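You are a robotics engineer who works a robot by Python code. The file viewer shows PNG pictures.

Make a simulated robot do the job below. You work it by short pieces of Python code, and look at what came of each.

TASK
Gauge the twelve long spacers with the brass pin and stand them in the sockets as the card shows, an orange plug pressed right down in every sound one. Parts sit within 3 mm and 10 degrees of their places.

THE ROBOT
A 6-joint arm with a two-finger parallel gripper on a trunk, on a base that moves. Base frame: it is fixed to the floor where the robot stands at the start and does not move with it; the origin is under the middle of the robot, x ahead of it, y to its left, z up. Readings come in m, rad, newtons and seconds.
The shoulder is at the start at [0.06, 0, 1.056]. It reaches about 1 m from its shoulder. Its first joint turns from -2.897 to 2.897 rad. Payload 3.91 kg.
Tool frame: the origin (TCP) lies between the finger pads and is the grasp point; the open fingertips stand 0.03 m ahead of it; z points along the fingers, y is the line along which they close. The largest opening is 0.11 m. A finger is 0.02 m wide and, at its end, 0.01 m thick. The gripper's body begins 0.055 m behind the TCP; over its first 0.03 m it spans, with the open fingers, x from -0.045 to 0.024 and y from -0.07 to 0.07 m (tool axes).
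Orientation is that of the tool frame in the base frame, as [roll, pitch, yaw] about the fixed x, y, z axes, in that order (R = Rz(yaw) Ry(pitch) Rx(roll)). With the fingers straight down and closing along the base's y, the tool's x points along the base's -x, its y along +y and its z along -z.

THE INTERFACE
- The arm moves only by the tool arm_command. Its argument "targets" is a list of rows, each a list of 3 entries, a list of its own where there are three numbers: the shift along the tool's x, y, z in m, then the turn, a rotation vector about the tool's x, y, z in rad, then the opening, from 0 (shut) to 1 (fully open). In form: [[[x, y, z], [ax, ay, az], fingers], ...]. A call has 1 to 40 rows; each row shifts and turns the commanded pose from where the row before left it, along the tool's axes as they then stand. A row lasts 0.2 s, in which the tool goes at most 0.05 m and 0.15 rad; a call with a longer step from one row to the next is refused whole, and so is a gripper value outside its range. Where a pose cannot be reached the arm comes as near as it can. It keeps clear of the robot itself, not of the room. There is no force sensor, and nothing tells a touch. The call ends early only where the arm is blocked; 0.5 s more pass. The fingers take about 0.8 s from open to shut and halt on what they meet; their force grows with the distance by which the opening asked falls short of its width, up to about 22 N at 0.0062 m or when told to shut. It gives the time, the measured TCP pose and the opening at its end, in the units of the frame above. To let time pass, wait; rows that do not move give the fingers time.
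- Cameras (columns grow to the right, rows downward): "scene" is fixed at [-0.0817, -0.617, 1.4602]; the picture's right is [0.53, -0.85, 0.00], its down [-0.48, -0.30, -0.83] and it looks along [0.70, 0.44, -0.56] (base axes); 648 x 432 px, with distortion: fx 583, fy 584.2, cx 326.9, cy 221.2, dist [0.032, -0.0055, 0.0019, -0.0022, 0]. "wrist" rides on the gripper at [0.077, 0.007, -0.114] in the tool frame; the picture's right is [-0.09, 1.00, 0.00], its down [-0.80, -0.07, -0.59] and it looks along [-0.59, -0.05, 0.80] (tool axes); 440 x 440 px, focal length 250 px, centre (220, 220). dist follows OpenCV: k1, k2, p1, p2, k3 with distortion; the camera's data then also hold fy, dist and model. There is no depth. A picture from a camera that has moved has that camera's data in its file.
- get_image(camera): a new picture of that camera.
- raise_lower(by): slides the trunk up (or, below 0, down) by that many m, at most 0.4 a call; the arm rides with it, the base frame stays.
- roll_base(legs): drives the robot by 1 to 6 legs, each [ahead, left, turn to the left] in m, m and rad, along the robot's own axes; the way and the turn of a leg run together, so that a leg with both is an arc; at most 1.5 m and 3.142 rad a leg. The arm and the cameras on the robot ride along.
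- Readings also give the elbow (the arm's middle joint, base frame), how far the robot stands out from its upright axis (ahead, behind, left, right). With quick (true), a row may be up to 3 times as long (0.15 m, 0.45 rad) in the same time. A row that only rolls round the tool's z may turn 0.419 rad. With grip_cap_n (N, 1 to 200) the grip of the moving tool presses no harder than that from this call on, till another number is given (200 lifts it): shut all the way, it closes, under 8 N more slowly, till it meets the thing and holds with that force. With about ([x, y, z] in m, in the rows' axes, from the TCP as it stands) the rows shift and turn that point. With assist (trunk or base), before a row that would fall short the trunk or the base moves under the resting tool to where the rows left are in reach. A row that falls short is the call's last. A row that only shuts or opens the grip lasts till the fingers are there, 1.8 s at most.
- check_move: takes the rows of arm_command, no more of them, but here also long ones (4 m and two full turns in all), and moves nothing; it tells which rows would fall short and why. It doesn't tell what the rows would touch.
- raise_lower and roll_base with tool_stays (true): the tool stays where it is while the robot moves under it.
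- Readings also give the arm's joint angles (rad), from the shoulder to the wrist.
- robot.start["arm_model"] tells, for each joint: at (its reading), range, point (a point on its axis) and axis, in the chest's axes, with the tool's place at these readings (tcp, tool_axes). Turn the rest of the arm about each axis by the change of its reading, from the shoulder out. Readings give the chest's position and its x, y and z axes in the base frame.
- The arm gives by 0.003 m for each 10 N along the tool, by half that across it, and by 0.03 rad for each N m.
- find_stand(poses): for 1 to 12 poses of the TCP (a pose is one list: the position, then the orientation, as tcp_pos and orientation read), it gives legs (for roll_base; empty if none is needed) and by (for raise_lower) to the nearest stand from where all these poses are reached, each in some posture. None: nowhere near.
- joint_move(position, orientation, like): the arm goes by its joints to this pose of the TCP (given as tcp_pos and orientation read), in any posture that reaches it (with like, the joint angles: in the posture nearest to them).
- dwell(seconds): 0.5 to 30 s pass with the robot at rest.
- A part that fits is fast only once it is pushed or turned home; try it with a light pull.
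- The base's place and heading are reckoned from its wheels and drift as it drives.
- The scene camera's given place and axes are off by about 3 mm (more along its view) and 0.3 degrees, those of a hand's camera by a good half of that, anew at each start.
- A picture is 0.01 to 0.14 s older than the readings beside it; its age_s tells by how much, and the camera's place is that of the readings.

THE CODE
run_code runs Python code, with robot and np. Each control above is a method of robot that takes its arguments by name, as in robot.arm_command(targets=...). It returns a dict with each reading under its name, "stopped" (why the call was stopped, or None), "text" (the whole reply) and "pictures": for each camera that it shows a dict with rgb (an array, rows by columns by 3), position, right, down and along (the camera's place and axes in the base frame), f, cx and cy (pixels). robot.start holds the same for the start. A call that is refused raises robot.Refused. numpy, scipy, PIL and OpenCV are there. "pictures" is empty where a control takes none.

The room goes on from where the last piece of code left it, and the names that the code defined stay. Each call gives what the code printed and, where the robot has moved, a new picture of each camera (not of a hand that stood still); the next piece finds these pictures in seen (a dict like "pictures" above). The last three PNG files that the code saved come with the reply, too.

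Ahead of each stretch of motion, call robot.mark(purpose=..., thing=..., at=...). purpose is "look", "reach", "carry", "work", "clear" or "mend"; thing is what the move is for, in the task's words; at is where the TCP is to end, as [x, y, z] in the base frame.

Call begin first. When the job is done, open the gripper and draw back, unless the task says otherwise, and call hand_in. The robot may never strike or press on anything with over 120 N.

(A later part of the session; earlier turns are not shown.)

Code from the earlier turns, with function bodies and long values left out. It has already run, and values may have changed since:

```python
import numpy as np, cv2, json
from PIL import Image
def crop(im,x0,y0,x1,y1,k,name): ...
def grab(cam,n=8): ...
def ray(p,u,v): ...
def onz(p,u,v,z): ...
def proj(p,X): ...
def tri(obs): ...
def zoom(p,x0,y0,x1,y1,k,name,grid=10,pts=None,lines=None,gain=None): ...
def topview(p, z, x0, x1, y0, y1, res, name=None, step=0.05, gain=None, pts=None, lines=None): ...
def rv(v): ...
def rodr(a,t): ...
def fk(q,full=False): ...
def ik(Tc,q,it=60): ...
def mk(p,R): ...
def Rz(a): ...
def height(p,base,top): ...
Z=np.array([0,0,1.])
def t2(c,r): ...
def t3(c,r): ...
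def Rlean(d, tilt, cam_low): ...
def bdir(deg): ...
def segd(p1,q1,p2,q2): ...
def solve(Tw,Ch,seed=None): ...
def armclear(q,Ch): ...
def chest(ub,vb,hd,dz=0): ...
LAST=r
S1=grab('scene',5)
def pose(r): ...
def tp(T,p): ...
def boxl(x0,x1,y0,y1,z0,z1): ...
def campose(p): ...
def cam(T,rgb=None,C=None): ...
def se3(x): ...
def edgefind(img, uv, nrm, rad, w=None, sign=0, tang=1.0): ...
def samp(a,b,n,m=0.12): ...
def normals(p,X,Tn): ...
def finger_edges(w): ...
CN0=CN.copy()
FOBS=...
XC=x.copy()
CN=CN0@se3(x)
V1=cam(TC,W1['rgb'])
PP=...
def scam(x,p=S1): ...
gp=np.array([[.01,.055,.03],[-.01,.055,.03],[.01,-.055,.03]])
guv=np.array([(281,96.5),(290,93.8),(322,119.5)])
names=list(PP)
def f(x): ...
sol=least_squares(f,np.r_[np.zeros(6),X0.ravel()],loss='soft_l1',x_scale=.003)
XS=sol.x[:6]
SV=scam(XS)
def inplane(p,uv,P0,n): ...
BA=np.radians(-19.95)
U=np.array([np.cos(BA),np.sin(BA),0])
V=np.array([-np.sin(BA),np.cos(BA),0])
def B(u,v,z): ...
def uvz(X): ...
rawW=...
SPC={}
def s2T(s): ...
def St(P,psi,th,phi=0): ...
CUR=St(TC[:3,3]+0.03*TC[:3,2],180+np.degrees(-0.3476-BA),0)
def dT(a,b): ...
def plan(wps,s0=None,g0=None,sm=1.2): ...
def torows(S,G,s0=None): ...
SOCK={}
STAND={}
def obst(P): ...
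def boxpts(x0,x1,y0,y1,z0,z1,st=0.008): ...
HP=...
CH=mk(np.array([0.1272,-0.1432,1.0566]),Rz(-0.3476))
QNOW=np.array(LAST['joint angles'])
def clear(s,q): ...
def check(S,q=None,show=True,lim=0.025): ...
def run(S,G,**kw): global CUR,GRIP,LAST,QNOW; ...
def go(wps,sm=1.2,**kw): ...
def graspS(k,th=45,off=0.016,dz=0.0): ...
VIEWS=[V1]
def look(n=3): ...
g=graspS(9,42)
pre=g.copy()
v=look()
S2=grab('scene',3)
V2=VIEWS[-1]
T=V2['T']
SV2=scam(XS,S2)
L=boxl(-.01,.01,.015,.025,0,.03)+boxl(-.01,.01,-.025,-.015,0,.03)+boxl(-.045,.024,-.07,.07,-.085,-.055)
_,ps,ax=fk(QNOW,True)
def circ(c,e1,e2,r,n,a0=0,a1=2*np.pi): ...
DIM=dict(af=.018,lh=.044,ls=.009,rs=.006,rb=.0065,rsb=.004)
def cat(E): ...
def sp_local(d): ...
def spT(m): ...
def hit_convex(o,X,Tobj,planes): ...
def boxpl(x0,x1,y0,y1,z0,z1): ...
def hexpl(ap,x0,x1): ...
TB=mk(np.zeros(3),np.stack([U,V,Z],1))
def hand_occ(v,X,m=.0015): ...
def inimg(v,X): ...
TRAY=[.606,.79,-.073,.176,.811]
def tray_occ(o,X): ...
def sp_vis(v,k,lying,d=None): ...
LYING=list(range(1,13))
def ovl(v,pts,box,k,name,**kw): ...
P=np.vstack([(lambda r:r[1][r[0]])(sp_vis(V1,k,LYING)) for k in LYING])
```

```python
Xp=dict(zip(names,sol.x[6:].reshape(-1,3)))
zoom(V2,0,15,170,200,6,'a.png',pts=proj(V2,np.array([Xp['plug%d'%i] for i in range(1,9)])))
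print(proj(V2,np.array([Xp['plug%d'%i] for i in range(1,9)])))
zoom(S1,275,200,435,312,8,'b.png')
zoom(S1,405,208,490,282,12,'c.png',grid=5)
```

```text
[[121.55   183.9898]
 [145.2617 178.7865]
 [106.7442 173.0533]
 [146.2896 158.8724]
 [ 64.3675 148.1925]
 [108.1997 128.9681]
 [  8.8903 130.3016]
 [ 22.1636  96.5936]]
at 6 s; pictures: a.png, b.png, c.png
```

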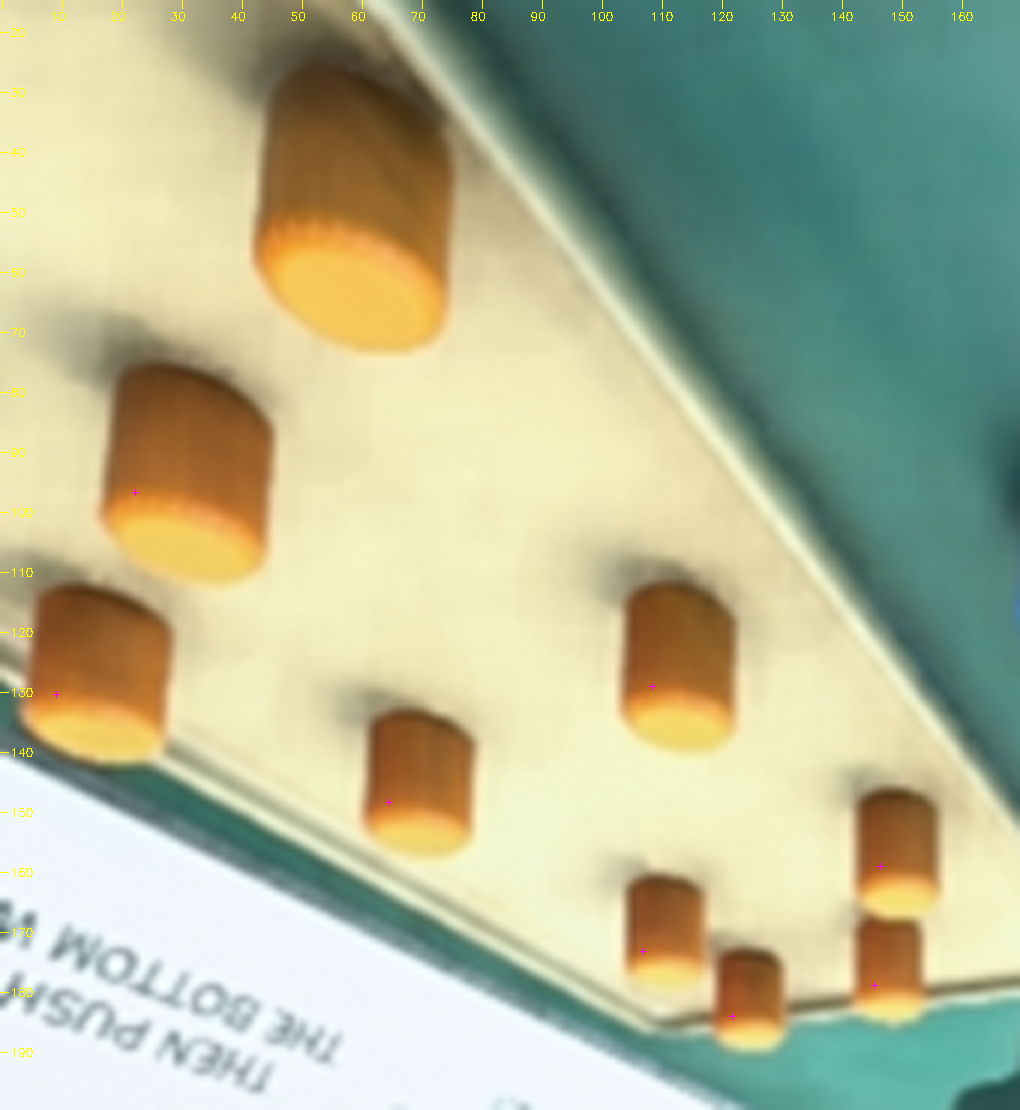

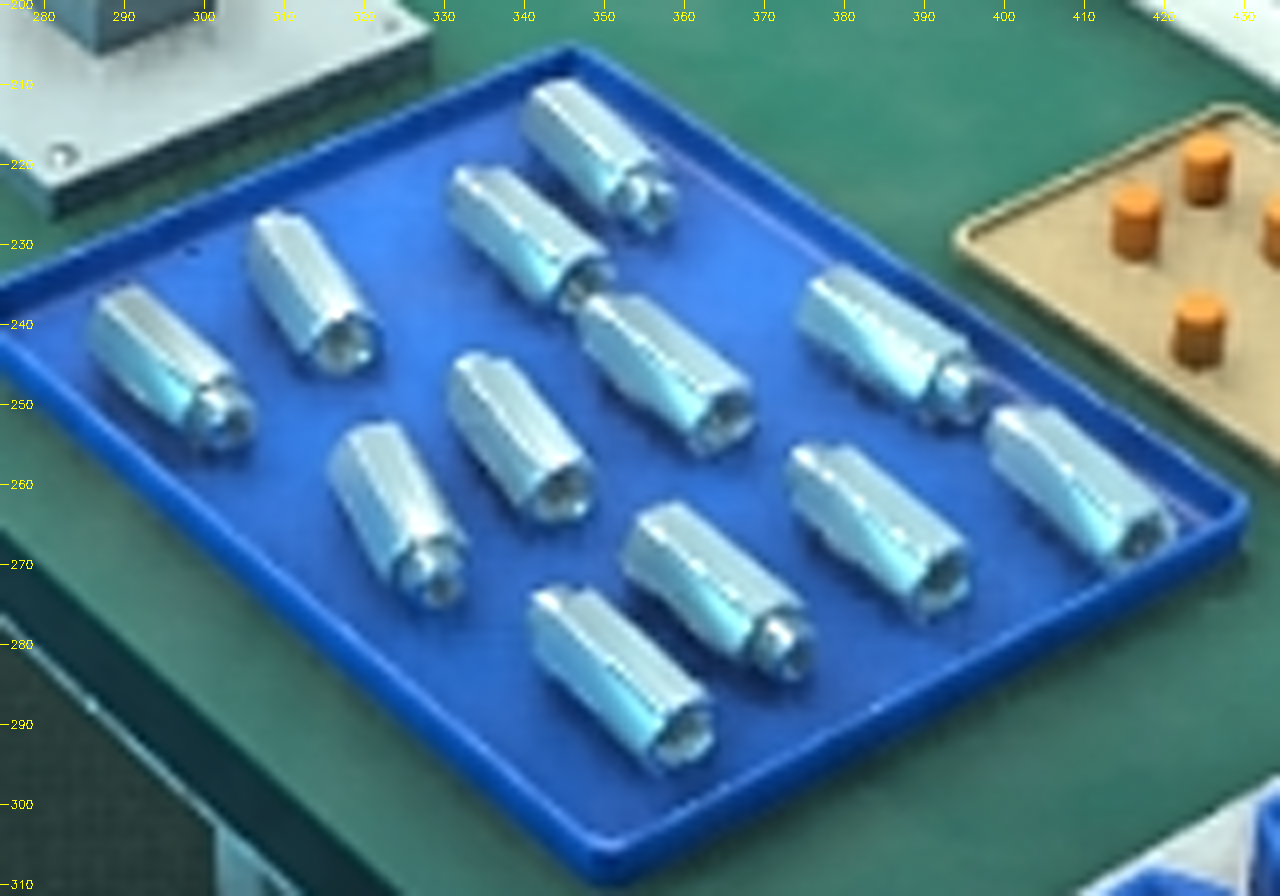

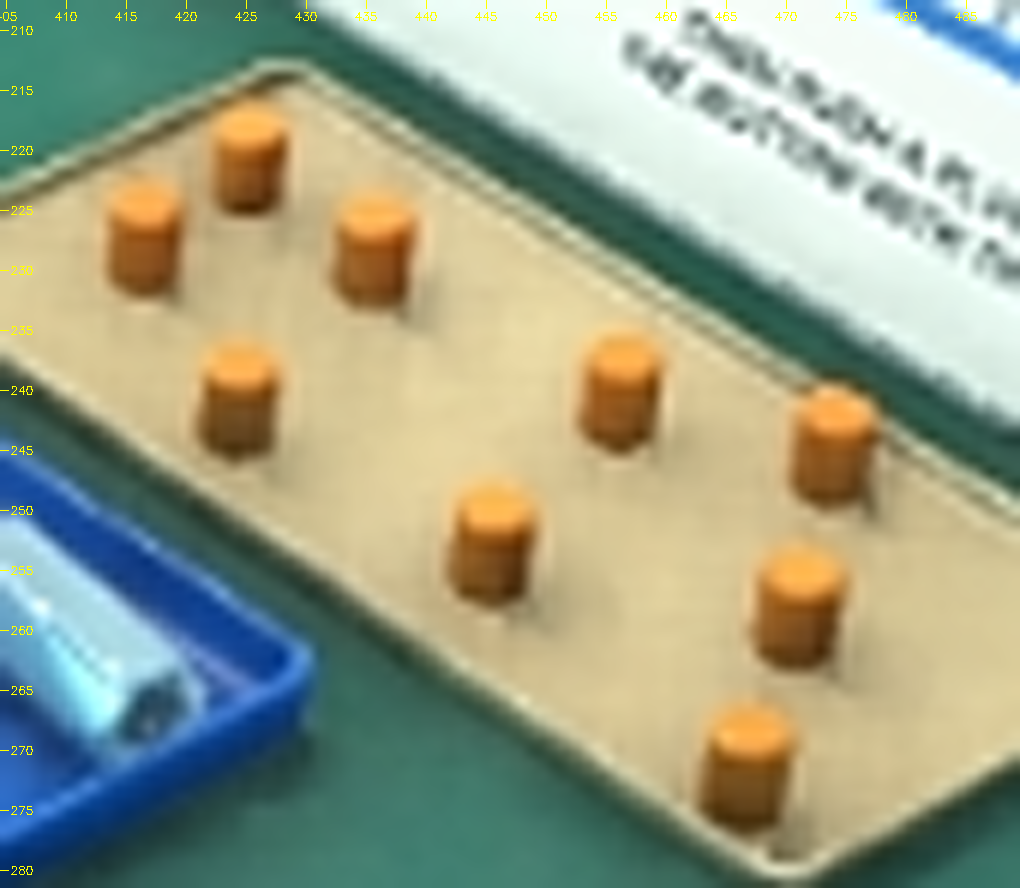

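```python
PAR={};PRI={};BLK={}
def par(n,val,sig,mean=None):
    val=np.atleast_1d(np.array(val,float)); PAR[n]=val.copy(); PRI[n]=(val.copy() if mean is None else np.array(mean,float),np.ones(len(val))*np.array(sig,float))
def gn(free=None,blocks=None,it=6,c=2.0,verbose=False):
    blocks=BLK if blocks is None else blocks
    if free is None: free=sorted({n for b in blocks.values() for n in b[0]})
    idx={};N=0
    for n in free: idx[n]=np.arange(N,N+len(PAR[n]));N+=len(PAR[n])
    bl={k:b for k,b in blocks.items() if any(n in idx for n in b[0])}
    for _ in range(it):
        H=np.zeros((N,N));g=np.zeros(N);rs={}
        for n in free: m,s_=PRI[n];H[idx[n],idx[n]]+=1/s_**2;g[idx[n]]+=(PAR[n]-m)/s_**2
        for k,b in bl.items():
            ns,f=b[:2]; wt=b[2] if len(b)>2 else 1.0
            a=[PAR[n] for n in ns];r=f(*a);J=[];I=[];rs[k]=r
            if len(r)==0: continue
            for i,n in enumerate(ns):
                if n not in idx: continue
                for j in range(len(a[i])):
                    h=min(PRI[n][1][j],0.01)*1e-3; a2=list(a);a2[i]=a[i].copy();a2[i][j]+=h;J.append((f(*a2)-r)/h);I.append(idx[n][j])
            J=np.array(J).T;w=wt/(1+(r/c)**2);H[np.ix_(I,I)]+=J.T@(J*w[:,None]);g[I]+=J.T@(w*r)
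        D=1/np.sqrt(np.diag(H)); d=-D*np.linalg.solve(H*D*D[:,None],g*D)
        for n in free: PAR[n]=PAR[n]+d[idx[n]]
        if np.abs(d/D).max()<0.05: break
    sd=np.sqrt(np.diag(np.linalg.inv(H*D*D[:,None])))*D
    return {n:sd[idx[n]] for n in free},rs
par('C',np.zeros(6),[.0018]*3+[.0035]*3); PAR['C']=XC.copy()
par('S',np.zeros(6),[.006]*3+[.007]*3); PAR['S']=XS.copy()
def vcam(v,c,d):
    p=cam(v['T']@se3(d),v['rgb'],CN0@se3(c)); return p
def addview(v):
    v['id']='v%d'%[i for i,w in enumerate(VIEWS) if w is v][0]; par(v['id'],np.zeros(6),[.0007]*3+[.003]*3)
def upd(v):
    p=vcam(v,PAR['C'],PAR[v['id']]); v.update({k:p[k] for k in('position','right','down','along')}); return v
for v in VIEWS: addview(v)
for i,(X,q,n) in enumerate(FOBS): BLK['fing%d'%i]=(['C'],lambda c,X=X,q=q,n=n:((proj(cam(np.eye(4),C=CN0@se3(c)),X)-q)*n).sum(1)/.5,0.15)
def ptblk(key,ns,fX,v,uv,sig=.5):
    uv=np.array(uv,float)
    if v=='S': BLK[key]=(['S']+ns,lambda s_,*a:(proj(scam(s_),fX(*a))-uv).ravel()/sig)
    else: BLK[key]=(['C',v['id']]+ns,lambda c,d,*a:(proj(vcam(v,c,d),fX(*a))-uv).ravel()/sig)
ptblk('grip',['v0'],lambda d:tp(V1['T']@se3(d),gp),'S',guv,.7)
par('zplug',.817,.01);par('zsock',.83,.01);par('zplate',.807,.01);par('zsp',.81,.01);par('zpb',.801,.01)
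pl2={1:(124.7,187),2:(147.8,182.3),3:(110.5,176.3),4:(149.3,164.3),5:(69.3,153.7),6:(112.7,135.5),7:(15.3,136.8),8:(30.5,105.3),9:(58.5,63)}
plS={1:(425.4,217.7),2:(416.5,224.2),3:(435.8,225.2),4:(424.5,238),5:(456.4,237.2),6:(445.8,249.8),7:(474.1,241.6),8:(471.2,255.2),9:(467.1,268.4)}
xy=lambda p,z:np.r_[p[:2],z]
for i in range(1,10):
    n='plug%d'%i; par(n,onz(SV,*plS[i],.816)[:2],.02); ptblk(n+'S',[n,'zplug'],xy,'S',plS[i],.3); ptblk(n+'v1',[n,'zplug'],xy,V2,pl2[i],.5)
    if i<9: ptblk(n+'v0',[n,'zplug'],xy,V1,PP[n][1],.5)
for n in names:
    if n[:4] in('plug','snd1','snd2'): continue
    if n=='post': par(n,Xp[n],.02); ns=[n]; fX=lambda p:p
    else: par(n,Xp[n][:2],.02); ns=[n,{'pl':'zplate','rk':'zplate','pb':'zpb','sk':'zsock'}[n[:2]]]; fX=xy
    ptblk(n+'S',ns,fX,'S',PP[n][0]); ptblk(n+'v0',ns,fX,V1,PP[n][1])
par('dim',[.018,.042,.008,.006,.0065,.004],.002)
def dimd(d): return dict(zip(('af','lh','ls','rs','rb','rsb'),d))
def spm(p,z): return np.r_[p[:2],z,p[2]]
mouth=lambda p,z,d:xy(p,z); stubend=lambda p,z,d:xy(p,z)-bdir(p[2])*(d[1]+d[2])
for k in SPC:
    n='sp%d'%k; par(n,SPC[k][[0,1,3]],[.02,.02,20]); m,s_=[(95+q[0]/6-.42,55+q[1]/6-.42) for q in rawW[k]]
    ptblk(n+'m0',[n,'zsp','dim'],mouth,V1,m,1.);ptblk(n+'s0',[n,'zsp','dim'],stubend,V1,s_,1.)
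for k,uv in {10:(282.3,116.2),12:(407.7,93.3),9:(217.7,111.5),6:(275,161),7:(324.5,156)}.items(): ptblk('sp%dm1'%k,['sp%d'%k,'zsp','dim'],mouth,V2,uv,.6)
for k,uv in {11:(347,107),8:(377.5,144.5)}.items(): ptblk('sp%ds1'%k,['sp%d'%k,'zsp','dim'],stubend,V2,uv,.6)
for k,uv in {3:(317.7,242.3),7:(344.7,260.5),6:(365.3,252),10:(392,271.7),12:(360,291.2),9:(417.3,266.8)}.items(): ptblk('sp%dmS'%k,['sp%d'%k,'zsp','dim'],mouth,'S',uv,.6)
for k,uv in {4:(303.3,252.3),8:(329.7,272.8),11:(373.7,281.5)}.items(): ptblk('sp%dsS'%k,['sp%d'%k,'zsp','dim'],stubend,'S',uv,.6)
sd,rs=gn(it=25)
for n in ['C','S','v0','v1','zplug','zsock','zplate','zsp','zpb','dim','post']: print(n,PAR[n]*1e3,sd[n]*1e3)
print({k:np.round(r,1) for k,r in rs.items() if np.abs(r).max()>2.5 and k[:4]!='fing'}, np.std(np.concatenate(list(rs.values()))))
```

```text
C [ 1.931   0.7298  0.0447 -3.5292  4.832   4.977 ] [0.3842 0.3783 0.2903 2.1246 2.2499 1.7653]
S [  2.6999  -3.02    10.3247   3.3943 -10.5916  -4.6228] [2.9596 2.4989 2.3539 2.3725 2.8285 2.1739]
v0 [-0.2317  0.5821  0.2755 -2.9132 -3.3676 -0.6105] [0.625  0.6472 0.6272 2.2967 2.2964 2.3265]
v1 [ 0.409   0.2097 -0.7466 -1.5947  1.275   2.4393] [0.6504 0.6232 0.6159 2.6194 2.5062 2.3317]
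zplug [818.0407] [0.8993]
zsock [830.6422] [1.0049]
zplate [808.5318] [1.0434]
zsp [813.1246] [0.8156]
zpb [802.6762] [1.295]
dim [18.     42.2744  8.2744  6.      6.5     4.    ] [2.     1.4497 1.4497 2.     2.     2.    ]
post [ 754.139    13.4524 1006.803 ] [2.0186 1.3219 1.9576]
{} 0.7424074137422816
at 6 s; pictures: none, as the robot has not moved
```

```python
def sync():
    global CN,SV,DIM
    CN=CN0@se3(PAR['C']); SV=scam(PAR['S']); DIM=dimd(PAR['dim'])
    for v in VIEWS:
        if 'id' in v: upd(v)
    for k in SPC: SPC[k]=spm(PAR['sp%d'%k],PAR['zsp'])
sync()
def spX(p,z,d):
    return tp(spT(spm(p,z)),sp_localX(tuple(d)))
from functools import lru_cache
@lru_cache(64)
def sp_localX(d): return sp_local(dimd(d))[0]
def sp_edges(v,k,lying,rad=2.0,sig=.7,wt=.4,thr=6):
    vis,Xw,Tw,tag=sp_vis(v,k,lying); key='e_sp%d_%s'%(k,v['id']); BLK.pop(key,None)
    if vis.sum()<4: return np.zeros((0,2))
    I=np.where(vis)[0]; uv,n=normals(v,Xw[I],Tw[I]); o,st=edgefind(v['f32'],uv,n,rad); ok=st>thr
    I=I[ok];q=(uv+o[:,None]*n)[ok];n=n[ok]
    BLK[key]=(['C',v['id'],'sp%d'%k,'zsp','dim'],lambda c,d,p,z,dm:((proj(vcam(v,c,d),spX(p,z,dm)[I])-q)*n).sum(1)/sig,wt)
    return q
TRAY=[.606,.79,-.072,.176,.814]
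for it in range(3):
    Q=[sp_edges(V2,k,LYING,2.0 if it<2 else 1.5) for k in LYING]
    for k in LYING: sp_edges(V1,k,LYING,1.2,sig=.8,wt=.1)
    sd,rs=gn(it=5); sync()
for n in ['C','S','v0','v1','zplug','zsock','zplate','zsp','zpb','dim','post']: print(n,PAR[n]*1e3,sd[n]*1e3)
for k in LYING: print(k,uvz(SPC[k][:3]),SPC[k][3].round(1),sd['sp%d'%k]*[1e3,1e3,1])
P=np.vstack([(lambda r:r[1][r[0]])(sp_vis(V2,k,LYING)) for k in LYING])
ovl(V2,P,(190,70,435,205),5,'a.png')
print('rim',[uvz(tri([(V2,*a),(SV,*b)])[0]) for a,b in [((172.5,114.5),(429.5,262.3))]])
```

```text
C [ 1.9909  0.7936  0.0533 -3.0648  4.4452  4.655 ] [0.3777 0.3555 0.2892 1.9517 2.2051 1.7012]
S [  2.7144  -3.4066   9.9026   2.9106 -10.5768  -5.1612] [2.9064 2.4355 2.3122 2.2979 2.7815 2.0719]
v0 [-0.2346  0.5601  0.2657 -2.8288 -3.7766 -1.1322] [0.6193 0.6417 0.6234 2.2774 2.2325 2.1776]
v1 [ 0.3967  0.2159 -0.7138 -0.8756  2.2122  2.6698] [0.6487 0.6168 0.6064 2.3785 2.1483 2.0629]
zplug [817.9811] [0.8448]
zsock [830.7077] [0.9687]
zplate [808.4912] [1.0168]
zsp [812.8367] [0.7788]
zpb [802.7526] [1.2417]
dim [17.9936 42.6218  7.4567  6.0951  7.3062  4.9545] [0.1597 0.3646 0.3238 0.2087 0.1211 0.2118]
post [ 754.0124   13.4461 1006.7218] [2.0007 1.3071 1.9502]
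1 [0.7578 0.1564 0.8128] 83.2 [1.3238 1.2578 1.5221]
2 [0.7168 0.0928 0.8128] 265.1 [1.4604 1.1343 2.5364]
3 [0.6577 0.1077 0.8128] 253.8 [0.8032 0.946  1.0858]
4 [0.6222 0.1486 0.8128] 87.5 [0.9681 0.9684 1.01  ]
5 [0.7575 0.0528 0.8128] 93.6 [1.0329 0.9527 1.2353]
6 [0.7106 0.0323 0.8128] 267.0 [0.7327 0.852  1.0577]
7 [0.6638 0.0336 0.8128] 257.9 [0.6948 0.831  0.8428]
8 [0.638  0.0708 0.8128] 71.1 [0.8059 0.8715 0.8229]
9 [ 0.7529 -0.058   0.8128] 263.0 [0.733  0.6726 0.6178]
10 [ 0.7103 -0.0413  0.8128] 267.4 [0.667  0.6817 0.5831]
11 [0.6693 0.0093 0.8128] 88.5 [0.719  0.7569 0.5614]
12 [ 0.6331 -0.0457  0.8128] 266.9 [0.6492 0.761  0.6055]
rim [array([ 0.7817, -0.0602,  0.812 ])]
at 6 s; pictures: a.png
```

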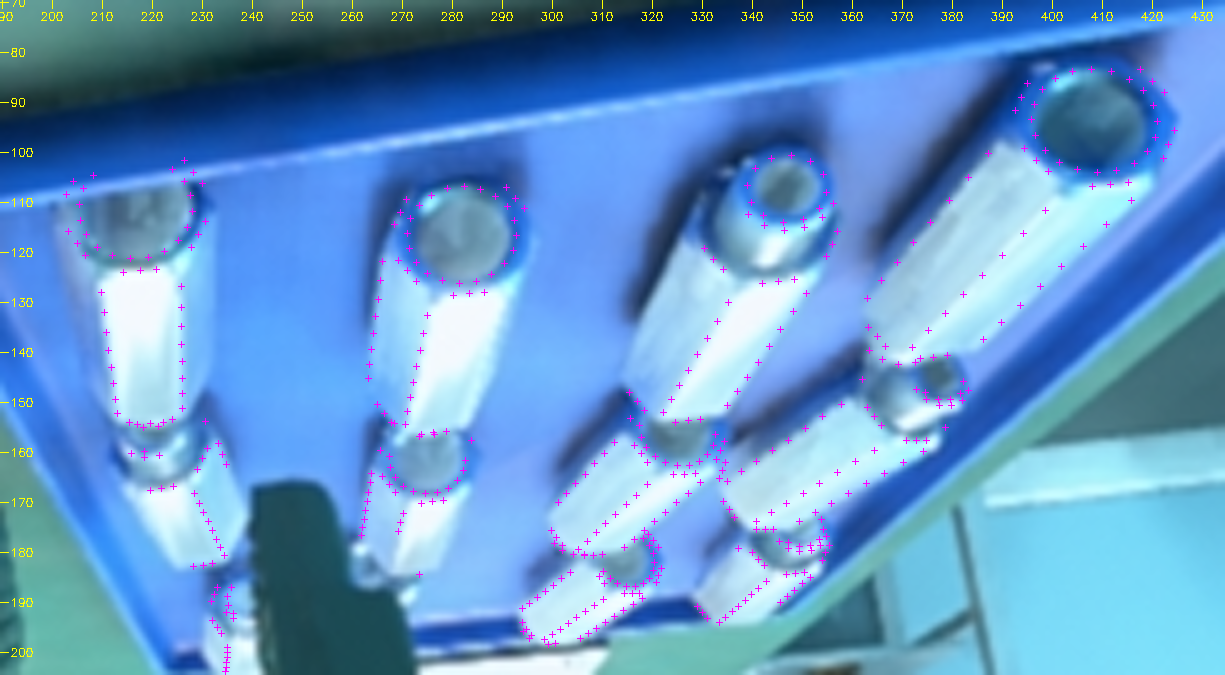

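```python
for z in (.811,.813,.815):
    print(z,[np.round(uvz(onz(V2,*q,z))[:2],4) for q in [(200,108.8),(300,93.3),(400,77.2),(174,117),(195,155),(222,200)]],[np.round(uvz(onz(SV,*q,z))[:2],4) for q in [(415,272),(370,295.3),(420,255.5),(370,221.3)]])
a=topview(V1,.813,.53,.82,-.33,-.01,.0004,None); b=topview(dict(SV,rgb=S1['rgb']),.813,.53,.82,-.33,-.01,.0004,None)
Image.fromarray(np.hstack([a,b])).save('a.png')
print([np.round(uvz(onz(V1,*q,.813))[:2],4) for q in [(185,71.5),(120,130),(200,183),(266,120)]])
```

```text
0.811 [array([ 0.7632, -0.0603]), array([ 0.7009, -0.0599]), array([ 0.6449, -0.0601]), array([ 0.782 , -0.0562]), array([0.7824, 0.0014]), array([0.7803, 0.1532])] [array([ 0.7432, -0.063 ]), array([ 0.6409, -0.0615]), array([ 0.7835, -0.0347]), array([0.7833, 0.1038])]
0.813 [array([ 0.7627, -0.063 ]), array([ 0.7016, -0.0627]), array([ 0.6466, -0.0629]), array([ 0.7811, -0.059 ]), array([ 0.7815, -0.0026]), array([0.7795, 0.1463])] [array([ 0.7413, -0.0647]), array([ 0.6394, -0.0632]), array([ 0.7815, -0.0364]), array([0.7813, 0.1016])]
0.815 [array([ 0.7621, -0.0658]), array([ 0.7022, -0.0654]), array([ 0.6484, -0.0656]), array([ 0.7802, -0.0618]), array([ 0.7805, -0.0065]), array([0.7786, 0.1394])] [array([ 0.7395, -0.0664]), array([ 0.6378, -0.0649]), array([ 0.7796, -0.0382]), array([0.7794, 0.0994])]
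[array([0.5979, 0.0582]), array([ 0.6715, -0.0638]), array([0.782 , 0.0552]), array([0.6772, 0.1779])]
at 6 s; pictures: a.png
```

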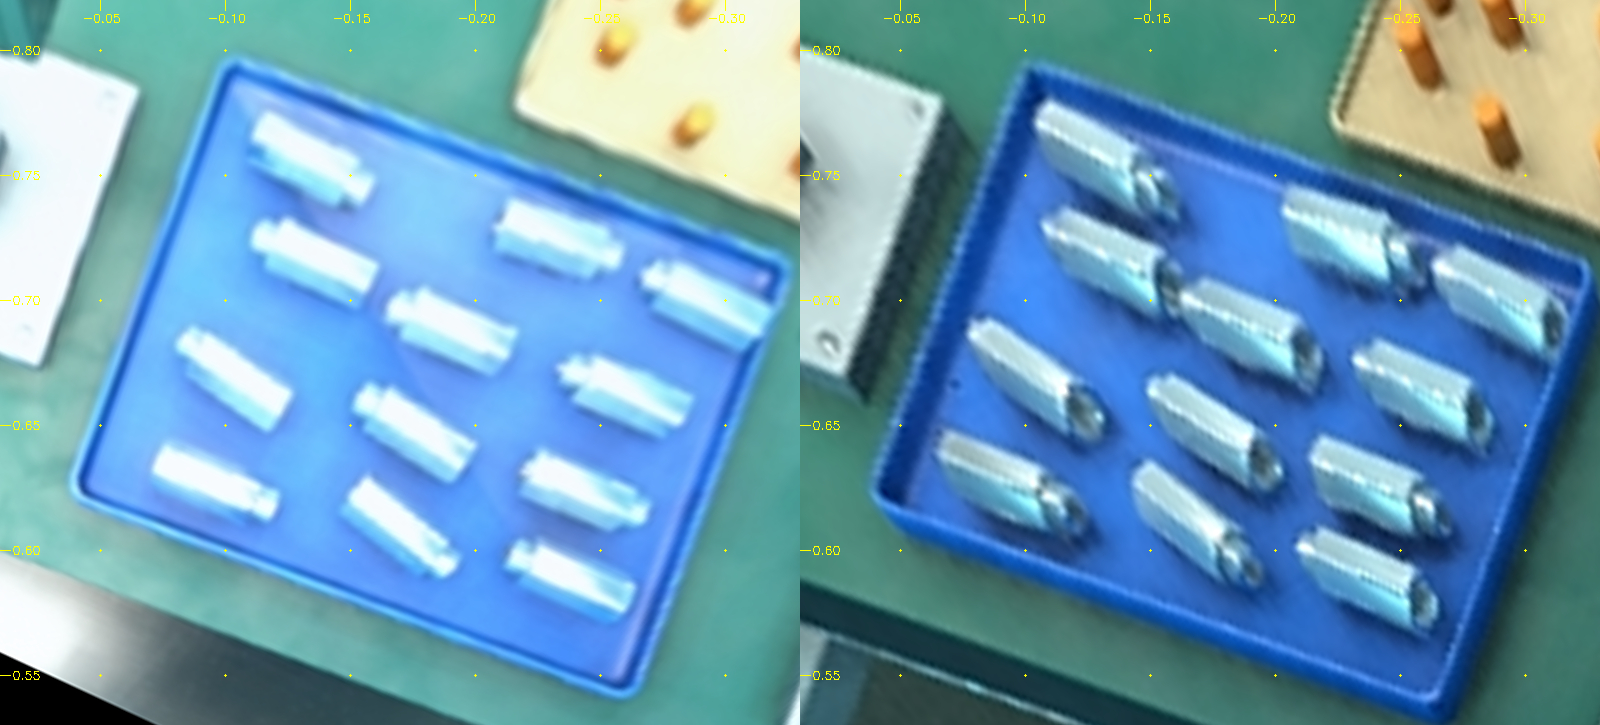

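```python
TRAY=[.598,.781,-.0638,.178,.814]; ZT=0.799
def tipdev(v): # real minus commanded, at the fingertips
    return tp(v['T']@se3(PAR[v['id']]),[0,0,.03])[0]-tp(v['T'],[0,0,.03])[0]
print(uvz(tipdev(V2))*1e3)
g=graspS(9,42,off=0.0165); g[:3]-=tipdev(V2)
mid=g.copy(); mid[2]+=0.022
go([(mid,0.4,0.026/0.11),(g,0.2)])
v=look(); addview(v); upd(v)
P=np.vstack([(lambda r:r[1][r[0]])(sp_vis(v,k,LYING)) for k in LYING])
zoom(v,170,140,270,240,10,'a.png',pts=proj(v,P)); zoom(v,170,140,430,240,5,'b.png')
```

```text
[-0.3142 -0.7971  0.2207]
t 7.7 stop None dp mm [ 0.1 -0.   1.5] dr mrad [-0.2  6.5  5.7] w 0.0258 chest z 1.0564
at 8 s; pictures: scene, wrist, a.png, b.png
```

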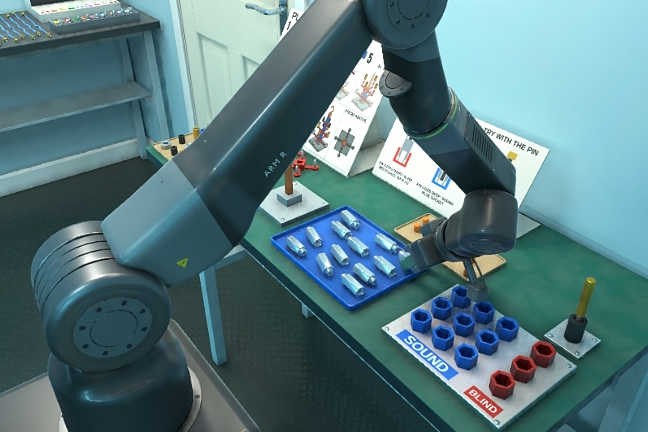

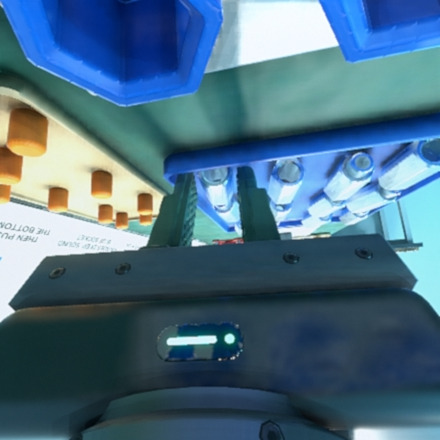

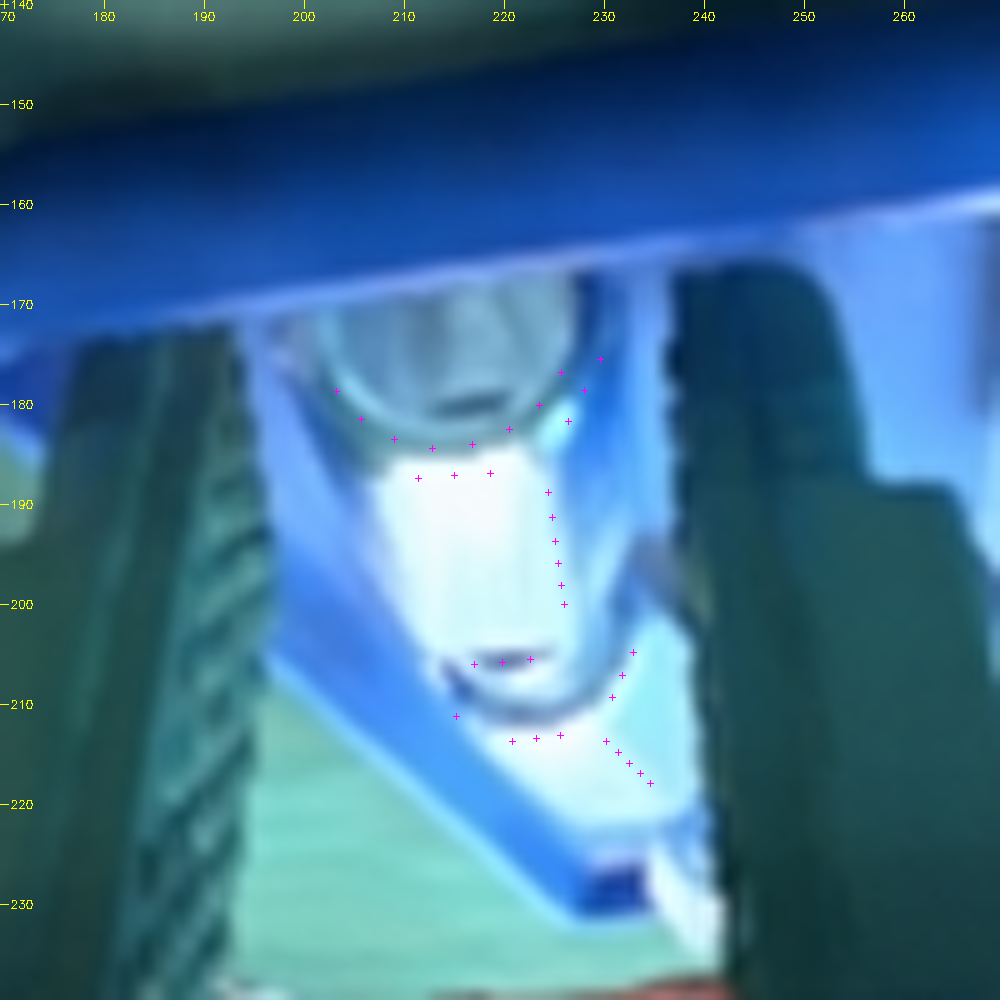

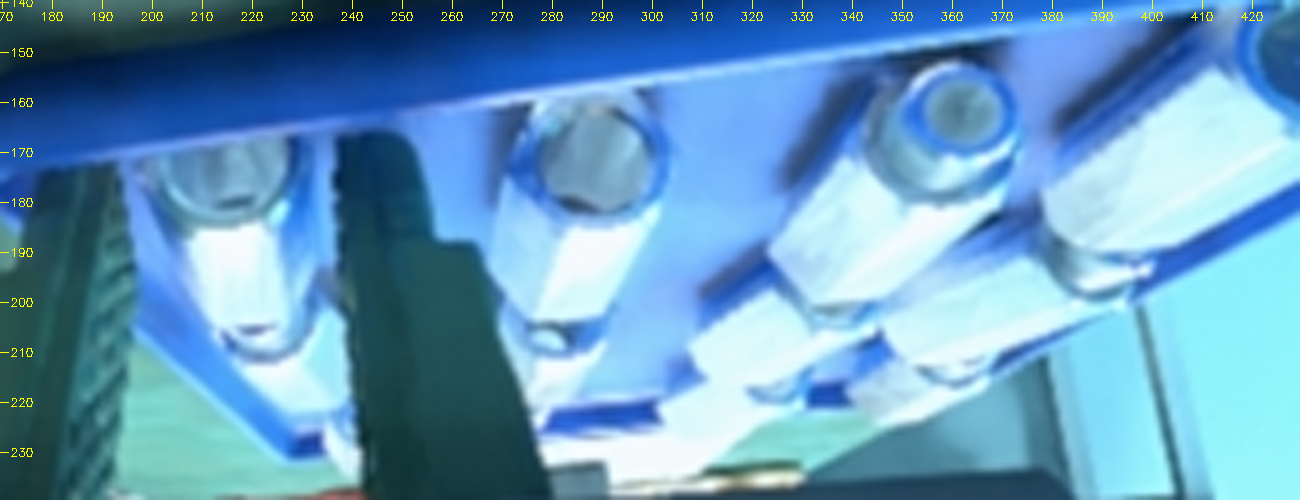

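```python
def grip(g,n=1,**kw):
    return run([CUR.copy()]*n,[g]*n,**kw)
V3=VIEWS[-1]
for k in LYING: sp_edges(V3,k,LYING,2.0)
grip(0.0)
v=look(); addview(v); upd(v); V4=v
a=zoom(V3,180,150,260,230,8,None); b=zoom(v,180,150,260,230,8,None); Image.fromarray(np.hstack([a,b])).save('a.png')
zoom(v,0,0,440,120,3,'b.png',grid=20)
```

```text
t 8.5 stop None dp mm [0.2 0.3 1.9] dr mrad [ 3.8 -1.7 -0.1] w 0.021 chest z 1.0564
at 9 s; pictures: scene, wrist, a.png, b.png
```

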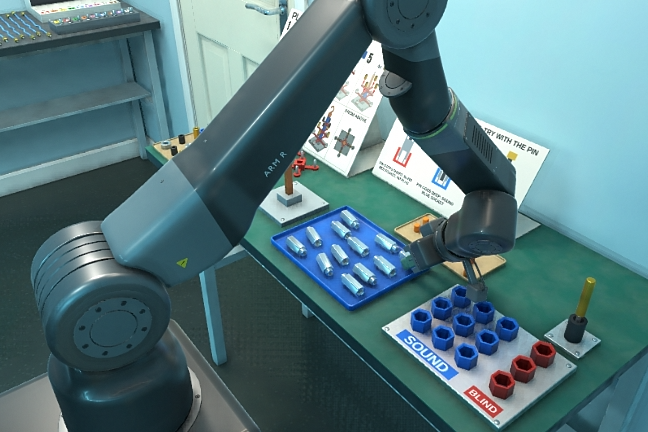

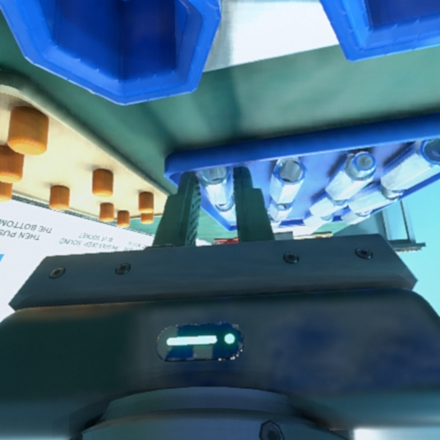

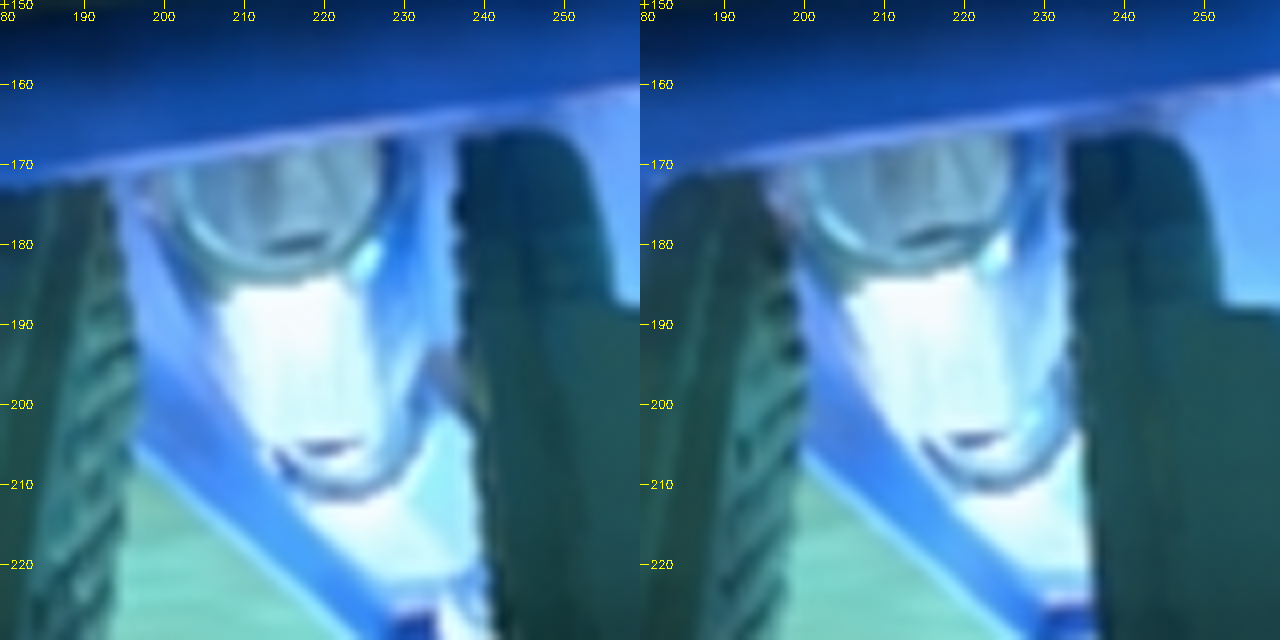

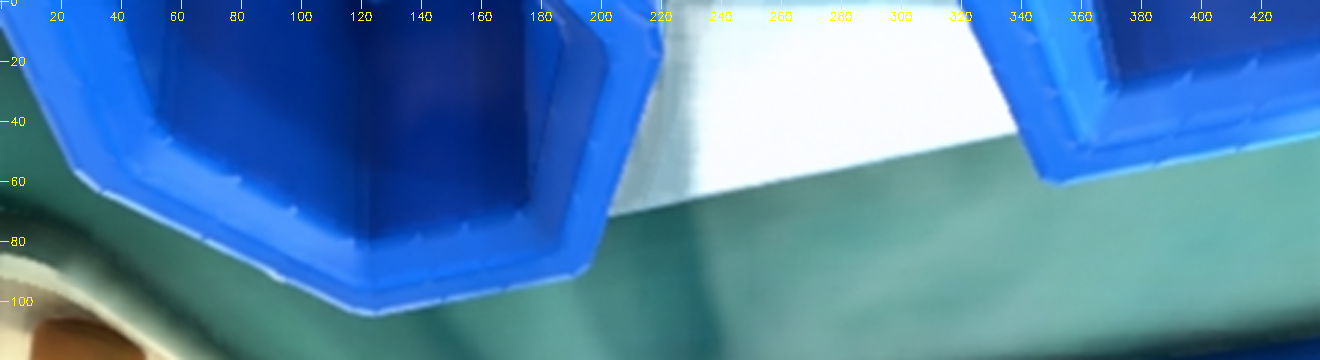

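```python
par('grid',[0.6565,-0.1655,0.0,0.046,0.046,0.156],[.005,.005,.01,.001,.001,.004]); par('sdim',[.0143,.0114,.0097,.0025,0.],[.002,.002,.002,.002,.03])
def sockc(rc,g,z):
    a=rc[0]*g[3]; b=-(rc[1]*g[4] if rc[1]<3 else g[5]); c,s_=np.cos(g[2]),np.sin(g[2])
    return B(g[0]+c*a-s_*b,g[1]+s_*a+c*b,float(np.ravel(z)[0]))
def sockT(rc,g,z,d): return mk(sockc(rc,g,z),Rz(BA+g[2]+d[4]))
@lru_cache(64)
def sock_local(d,n=4):
    E=[];tag=[];N=[]
    vx=lambda i,ap,z:np.array([np.cos(i*np.pi/3),np.sin(i*np.pi/3),0])*ap/np.cos(np.pi/6)+z*Z
    for t,ap,z in (('o',d[0],0),('t',d[2],-d[3])):
        for i in range(6): E.append(samp(vx(i,ap,z),vx(i+1,ap,z),n,.2)); tag+=[t]*n; N+=[[np.cos((i+.5)*np.pi/3),np.sin((i+.5)*np.pi/3),0]]*n
    return (*cat(E),np.array(tag),np.array(N))
RY=mk(np.zeros(3),np.array([[0,1,0],[0,0,1],[1,0,0.]]))  # hexpl frame (x axis up, y toward a corner) in socket frame
HELD=None
def occ_world(v,X,skip=None,skipstand=None):
    o=v['position']; h=np.zeros(len(X),bool); g,z,d=PAR['grid'],PAR['zsock'],PAR['sdim']
    for rc in SOCK:
        T=sockT(rc,g,z,d)@RY
        if rc!=skip: h|=hit_convex(o,X,T,hexpl(d[0]+.0008,-.022,.0008))
        if rc in v.get('stand',()) and rc!=skipstand: h|=hit_convex(o,X,T,hexpl(.0105,-.022,.029))
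    if 'w' in v: h|=hand_occ(v,X)
    if v.get('held') is not None: h|=hit_convex(o,X,v['T']@v['held'][0],v['held'][1])
    return h
def sock_vis(v,rc):
    g,z,d=PAR['grid'],PAR['zsock'],PAR['sdim']; X,Tn,tag,N=sock_local(tuple(d)); T=sockT(rc,g,z,d); Xw=tp(T,X)
    vd=tp(np.linalg.inv(T),v['position'])[0]-X; vd/=np.linalg.norm(vd,axis=1)[:,None]; c=(N*vd).sum(1)
    vis=np.where(tag=='o',np.abs(c)>0.06,c<0.3)&inimg(v,Xw)&~occ_world(v,Xw,skip=rc)
    return vis,Xw,Tn@T[:3,:3].T,tag
def sock_edges(v,rad=2.0,sig=.6,wt=.3,thr=5,only=None,maxd=1):
    out=[]
    for rc in (only or SOCK):
        key='e_sk%d%d_%s'%(*rc,v['id']); BLK.pop(key,None)
        if np.linalg.norm(SOCK[rc]-v['position'])>maxd: continue
        vis,Xw,Tw,tag=sock_vis(v,rc); I=np.where(vis)[0]
        if len(I)<3: continue
        uv,n=normals(v,Xw[I],Tw[I]); o,st=edgefind(v['f32'],uv,n,rad); ok=st>thr; I=I[ok];q=(uv+o[:,None]*n)[ok];n=n[ok]; out.append(q)
        fX=lambda g,z,dm,rc=rc,I=I:tp(sockT(rc,g,z,dm),sock_local(tuple(dm))[0][I])
        if v['id']=='S': BLK[key]=(['S','grid','zsock','sdim'],lambda s_,g,z,dm,fX=fX,q=q,n=n:((proj(scam(s_),fX(g,z,dm))-q)*n).sum(1)/sig,wt)
        else: BLK[key]=(['C',v['id'],'grid','zsock','sdim'],lambda c,d,g,z,dm,fX=fX,q=q,n=n:((proj(vcam(v,c,d),fX(g,z,dm))-q)*n).sum(1)/sig,wt)
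    return np.vstack(out) if out else np.zeros((0,2))
_sync=sync
def sync():
    _sync()
    for rc in SOCK: SOCK[rc]=sockc(rc,PAR['grid'],PAR['zsock'])
for k in [k for k in BLK if k[:2]=='sk']: BLK.pop(k)
SK={'sk8':(0,0),'sk4':(1,0),'sk0':(2,0),'sk1':(2,1),'sk2':(2,2),'sk9':(0,1),'sk5':(1,1),'sk6':(1,2)}
for n,rc in SK.items():
    ptblk(n+'S',['grid','zsock'],lambda g,z,rc=rc:sockc(rc,g,z),'S',PP[n][0],1.); ptblk(n+'v0',['grid','zsock'],lambda g,z,rc=rc:sockc(rc,g,z),V1,PP[n][1],1.)
# corners of socket (2,0) and (1,0) in the close picture
def scorner(rc,i,which):
    def f(g,z,d):
        ap,zz=(d[0],0) if which=='o' else (d[2],-d[3])
        return tp(sockT(rc,g,z,d),np.array([np.cos(i*np.pi/3),np.sin(i*np.pi/3),0])*ap/np.cos(np.pi/6)+zz*Z)
    return f
for rc,i,wh,uv in [((2,0),0,'o',(25,58)),((2,0),1,'o',(123,105)),((2,0),2,'o',(195,90)),((2,0),3,'o',(221,14)),((2,0),0,'t',(52,39)),((2,0),1,'t',(123,80)),((2,0),2,'t',(176,70)),((1,0),1,'o',(348,61.5)),((1,0),1,'t',(371,30))]:
    print(rc,i,wh,proj(V4,scorner(rc,i,wh)(PAR['grid'],PAR['zsock'],PAR['sdim'])),uv); ptblk('c%s%d%s'%(rc,i,wh),['grid','zsock','sdim'],scorner(rc,i,wh),V4,uv,1.5)
for k in LYING:
    if k!=9: sp_edges(V4,k,LYING,2.0)
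sd,rs=gn(it=10); sync()
SVv=dict(SV,rgb=S1['rgb'],f32=S1['f32'],id='S')
for it in range(2):
    SVv.update({k:SV[k] for k in('position','right','down','along')}); sock_edges(SVv,1.2,wt=.15,maxd=2); sock_edges(V1,1.2,wt=.15); sock_edges(V4,3,sig=1.); sock_edges(V3,3,sig=1.)
    sd,rs=gn(it=5); sync()
for n in ['C','S','v0','v1','v2','v3','zplug','zsock','zplate','zsp','grid','sdim']: print(n,PAR[n]*1e3,sd[n]*1e3)
pts=lambda v:proj(v,np.vstack([(lambda r:r[1][r[0]])(sock_vis(v,rc)) for rc in SOCK]))
zoom(V4,0,0,440,120,3,'a.png',grid=20,pts=pts(V4)); zoom(SVv,400,275,565,405,7,'b.png',pts=pts(SVv))
```

```text
(2, 0) 0 o [[ 3.672  38.6197]] (25, 58)
(2, 0) 1 o [[107.2375  90.7502]] (123, 105)
(2, 0) 2 o [[183.3515  75.1704]] (195, 90)
(2, 0) 3 o [[207.1501 -15.1561]] (221, 14)
(2, 0) 0 t [[33.7725 17.7489]] (52, 39)
(2, 0) 1 t [[105.1952  60.0876]] (123, 80)
(2, 0) 2 t [[160.703   47.4305]] (176, 70)
(1, 0) 1 o [[343.3325  42.4239]] (348, 61.5)
(1, 0) 1 t [[367.0663   0.3749]] (371, 30)
C [ 2.0378  0.7442 -0.0228 -3.773   4.1687  4.7451] [0.353  0.3114 0.2885 1.594  2.0488 1.4839]
S [ 0.2071 -2.9347 10.7099  2.9829 -8.0646 -3.9301] [2.5803 1.9495 1.9644 1.8361 2.4713 1.8244]
v0 [-0.1934  0.4807  0.2296  0.1095 -1.576   0.6178] [0.5829 0.6219 0.6079 2.045  2.022  1.686 ]
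v1 [ 0.7806  0.5137 -0.6414 -1.8137  2.7519  2.1761] [0.4122 0.4089 0.4339 1.9606 1.8494 1.7015]
v2 [-0.04   -0.1496 -0.1595 -2.5606 -2.3182 -0.5248] [0.4082 0.3879 0.4087 1.8091 1.7392 1.6885]
v3 [-0.377  -0.2282  0.1765  1.0675 -1.193  -0.5278] [0.409  0.3898 0.4118 1.8791 1.7589 1.7407]
zplug [818.3542] [0.5892]
zsock [832.6143] [0.5117]
zplate [809.2679] [0.7958]
zsp [812.755] [0.5036]
grid [ 655.8899 -162.5654   -1.6089   45.6247   45.5278  154.7772] [0.5443 0.5157 2.9389 0.1801 0.2033 0.5293]
sdim [14.3321 11.4     9.9015  1.5395 -1.4325] [0.0783 2.     0.0797 0.1432 6.5739]
at 9 s; pictures: a.png, b.png
```

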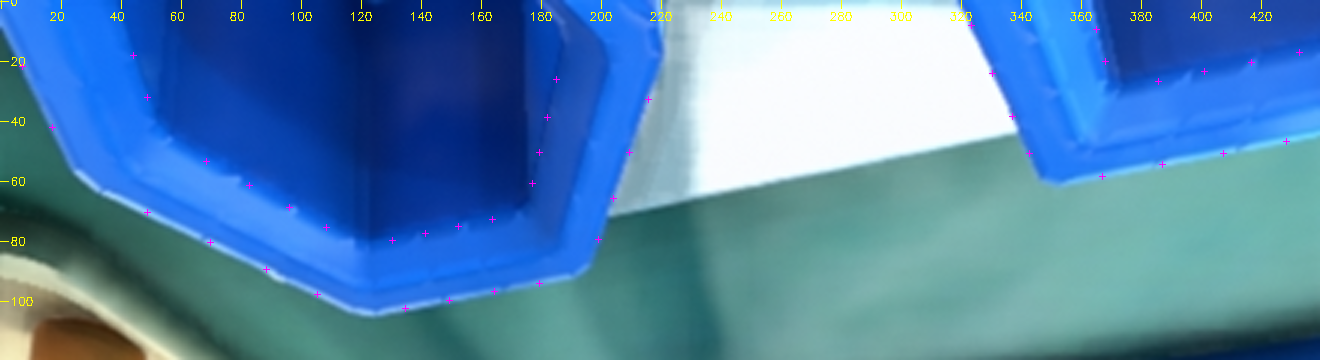

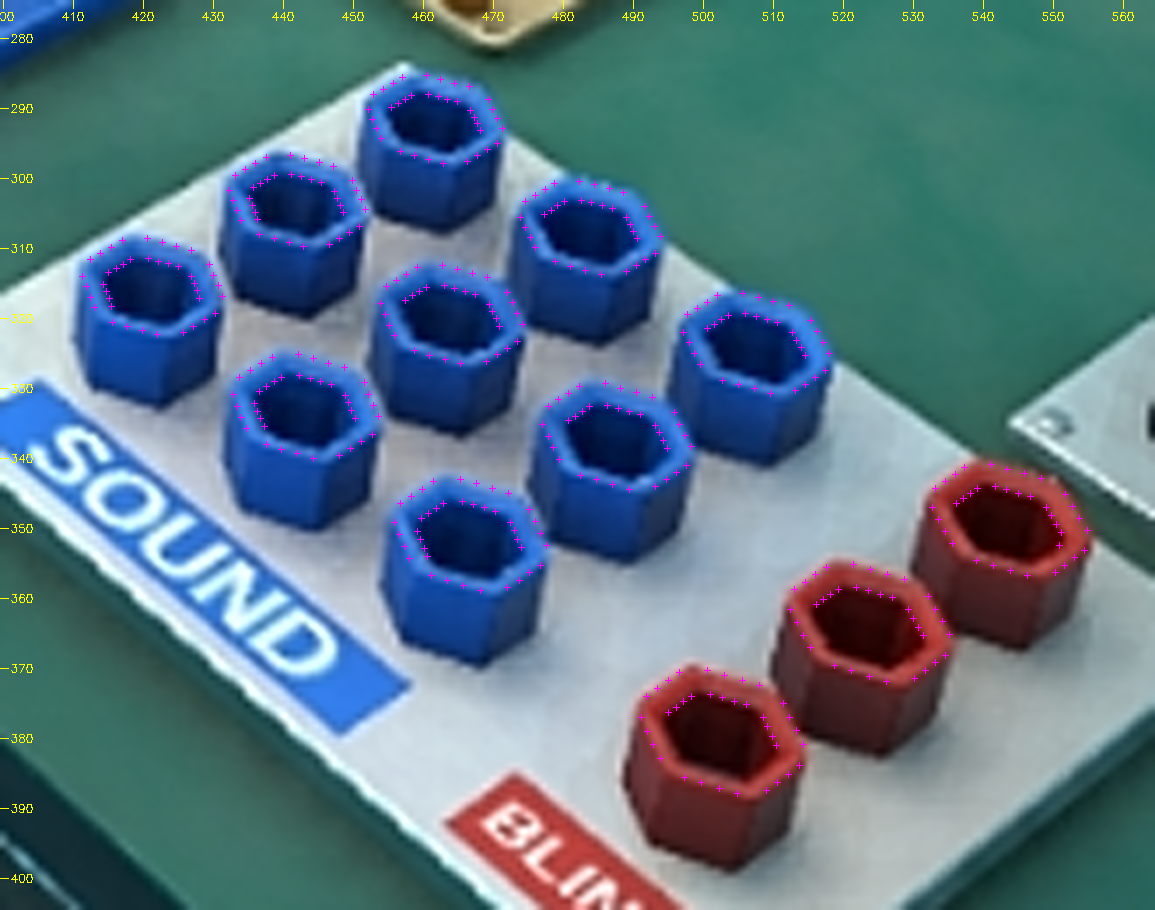

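```python
def obst_patch(): pass
_obst=obst
def obst(P):
    D=_obst(P); Q=uvz(P)
    def box(u0,u1,v0,v1,z1):
        d=np.stack([np.maximum(u0-Q[:,0],Q[:,0]-u1),np.maximum(v0-Q[:,1],Q[:,1]-v1),Q[:,2]-z1],1); return np.linalg.norm(np.maximum(d,0),axis=1)+np.minimum(d.max(1),0)
    def cyl(c,r,z1):
        d=np.stack([np.linalg.norm(P[:,:2]-c[:2],axis=1)-r,P[:,2]-z1],1); return np.linalg.norm(np.maximum(d,0),axis=1)+np.minimum(d.max(1),0)
    D['sock']=np.min([cyl(c,.0166,.833) for c in SOCK.values()],0); D['plate']=box(.605,.783,-.36,-.128,.8095); D['plugs']=box(.80,.90,-.135,.05,.819)
    D['tray']=box(.596,.783,-.066,.18,.815)
    if STAND: D['stand']=np.min([cyl(SOCK[k],.0105,.860) for k in STAND],0)
    ly=[cyl(SPC[k][:3]-t*bdir(SPC[k][3]),.0105,.822) for k in LYING for t in (.005,.018,.031,.043)]
    if ly: D['lying']=np.min(ly,0)
    return D
HP['cam']=tp(CN,boxpts(-.014,.014,-.012,.012,-.024,.002))
def nominal_hand(th,off):
    s=St(np.zeros(3),270,th); return np.linalg.inv(s2T(s))@spT(np.r_[off*bdir(270),270])
def set_held(H):
    global HELD
    if H is None: HELD=None; HP.pop('held',None); return
    HELD=(H,hexpl(.0105,-.051,.001)); HP['held']=tp(H,np.vstack([boxpts(-.042,0,-.009,.009,-.009,.009),boxpts(-.05,-.042,-.005,.005,-.005,.005)]))
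_look=look
def look(n=3):
    v=_look(n); v['held']=HELD; v['stand']=tuple(STAND); addview(v); upd(v); return v
LYING.remove(9); TH=42; OFF=.0165; set_held(nominal_hand(TH,OFF))
def placeS(rc,psi,th,off,h): # h: height of stub end above the rim
    return St(SOCK[rc]+Z*(h+.05-off),psi,th-90)
rc=(2,2); pre=placeS(rc,270,TH,OFF,.008)
up=CUR.copy(); up[2]+=.035
mid=(up+pre)/2; mid[2]=.895; mid2=pre.copy(); mid2[2]+=.015
S,G=plan([(up,.45),(mid,.95),(mid2,.95),(pre,.3)]); check(S[2:]); check([placeS(rc,270,TH,OFF,-.0233)],check(S,show=False)[0])
```

```text
rows 15 ikerr 0.0000 limit margin 0.81 min q6 0.88 max dq 0.17 qend [-0.08  0.98  0.    1.63 -1.08  0.99 -0.65] {'held/sock': 0.008, 'held/lying': 0.024, 'held/tray': 0.024}
rows 1 ikerr 0.0000 limit margin 1.01 min q6 0.97 max dq 0.06 qend [-0.08  1.04  0.    1.62 -1.12  0.97 -0.59] {'held/sock': -0.017, 'held/plate': -0.0, 'held/table': 0.01}
at 9 s; pictures: none, as the robot has not moved
```

```python
robot.mark(purpose="carry",thing="long spacer to a blue socket",at=[float(x) for x in s2T(placeS(rc,270,TH,OFF,-.0233))[:3,3]])
run(S,G)
v=look()
def held_vis(v,H):
    X,Tn,N,tag=sp_local(DIM); T=v['T']@se3(PAR[v['id']])@H; Xw=tp(T,X); o=tp(np.linalg.inv(T),v['position'])[0]; vd=o-X; vd/=np.linalg.norm(vd,axis=1)[:,None]
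    c1=(N[:,0]*vd).sum(1); c2=(N[:,1]*vd).sum(1)
    vis=(np.maximum(c1,c2)>0.12)&~np.isin(tag,['stub','sbore'])&~hand_occ(v,Xw,m=-.0002)
    return vis,Xw,Tn@T[:3,:3].T,tag
r_=held_vis(v,HELD[0])
zoom(v,175,130,255,215,12,'a.png',pts=np.vstack([proj(v,r_[1][r_[0]]),pts(v)]),grid=5); zoom(v,175,130,255,215,12,'b.png',grid=5); zoom(v,100,30,380,250,4,'c.png',pts=pts(v),grid=20)
```

```text
t 12.4 stop None dp mm [-1.  -0.7  0.4] dr mrad [6.8 2.4 3.3] w 0.021 chest z 1.0564
at 12 s; pictures: scene, wrist, a.png, b.png, c.png
```

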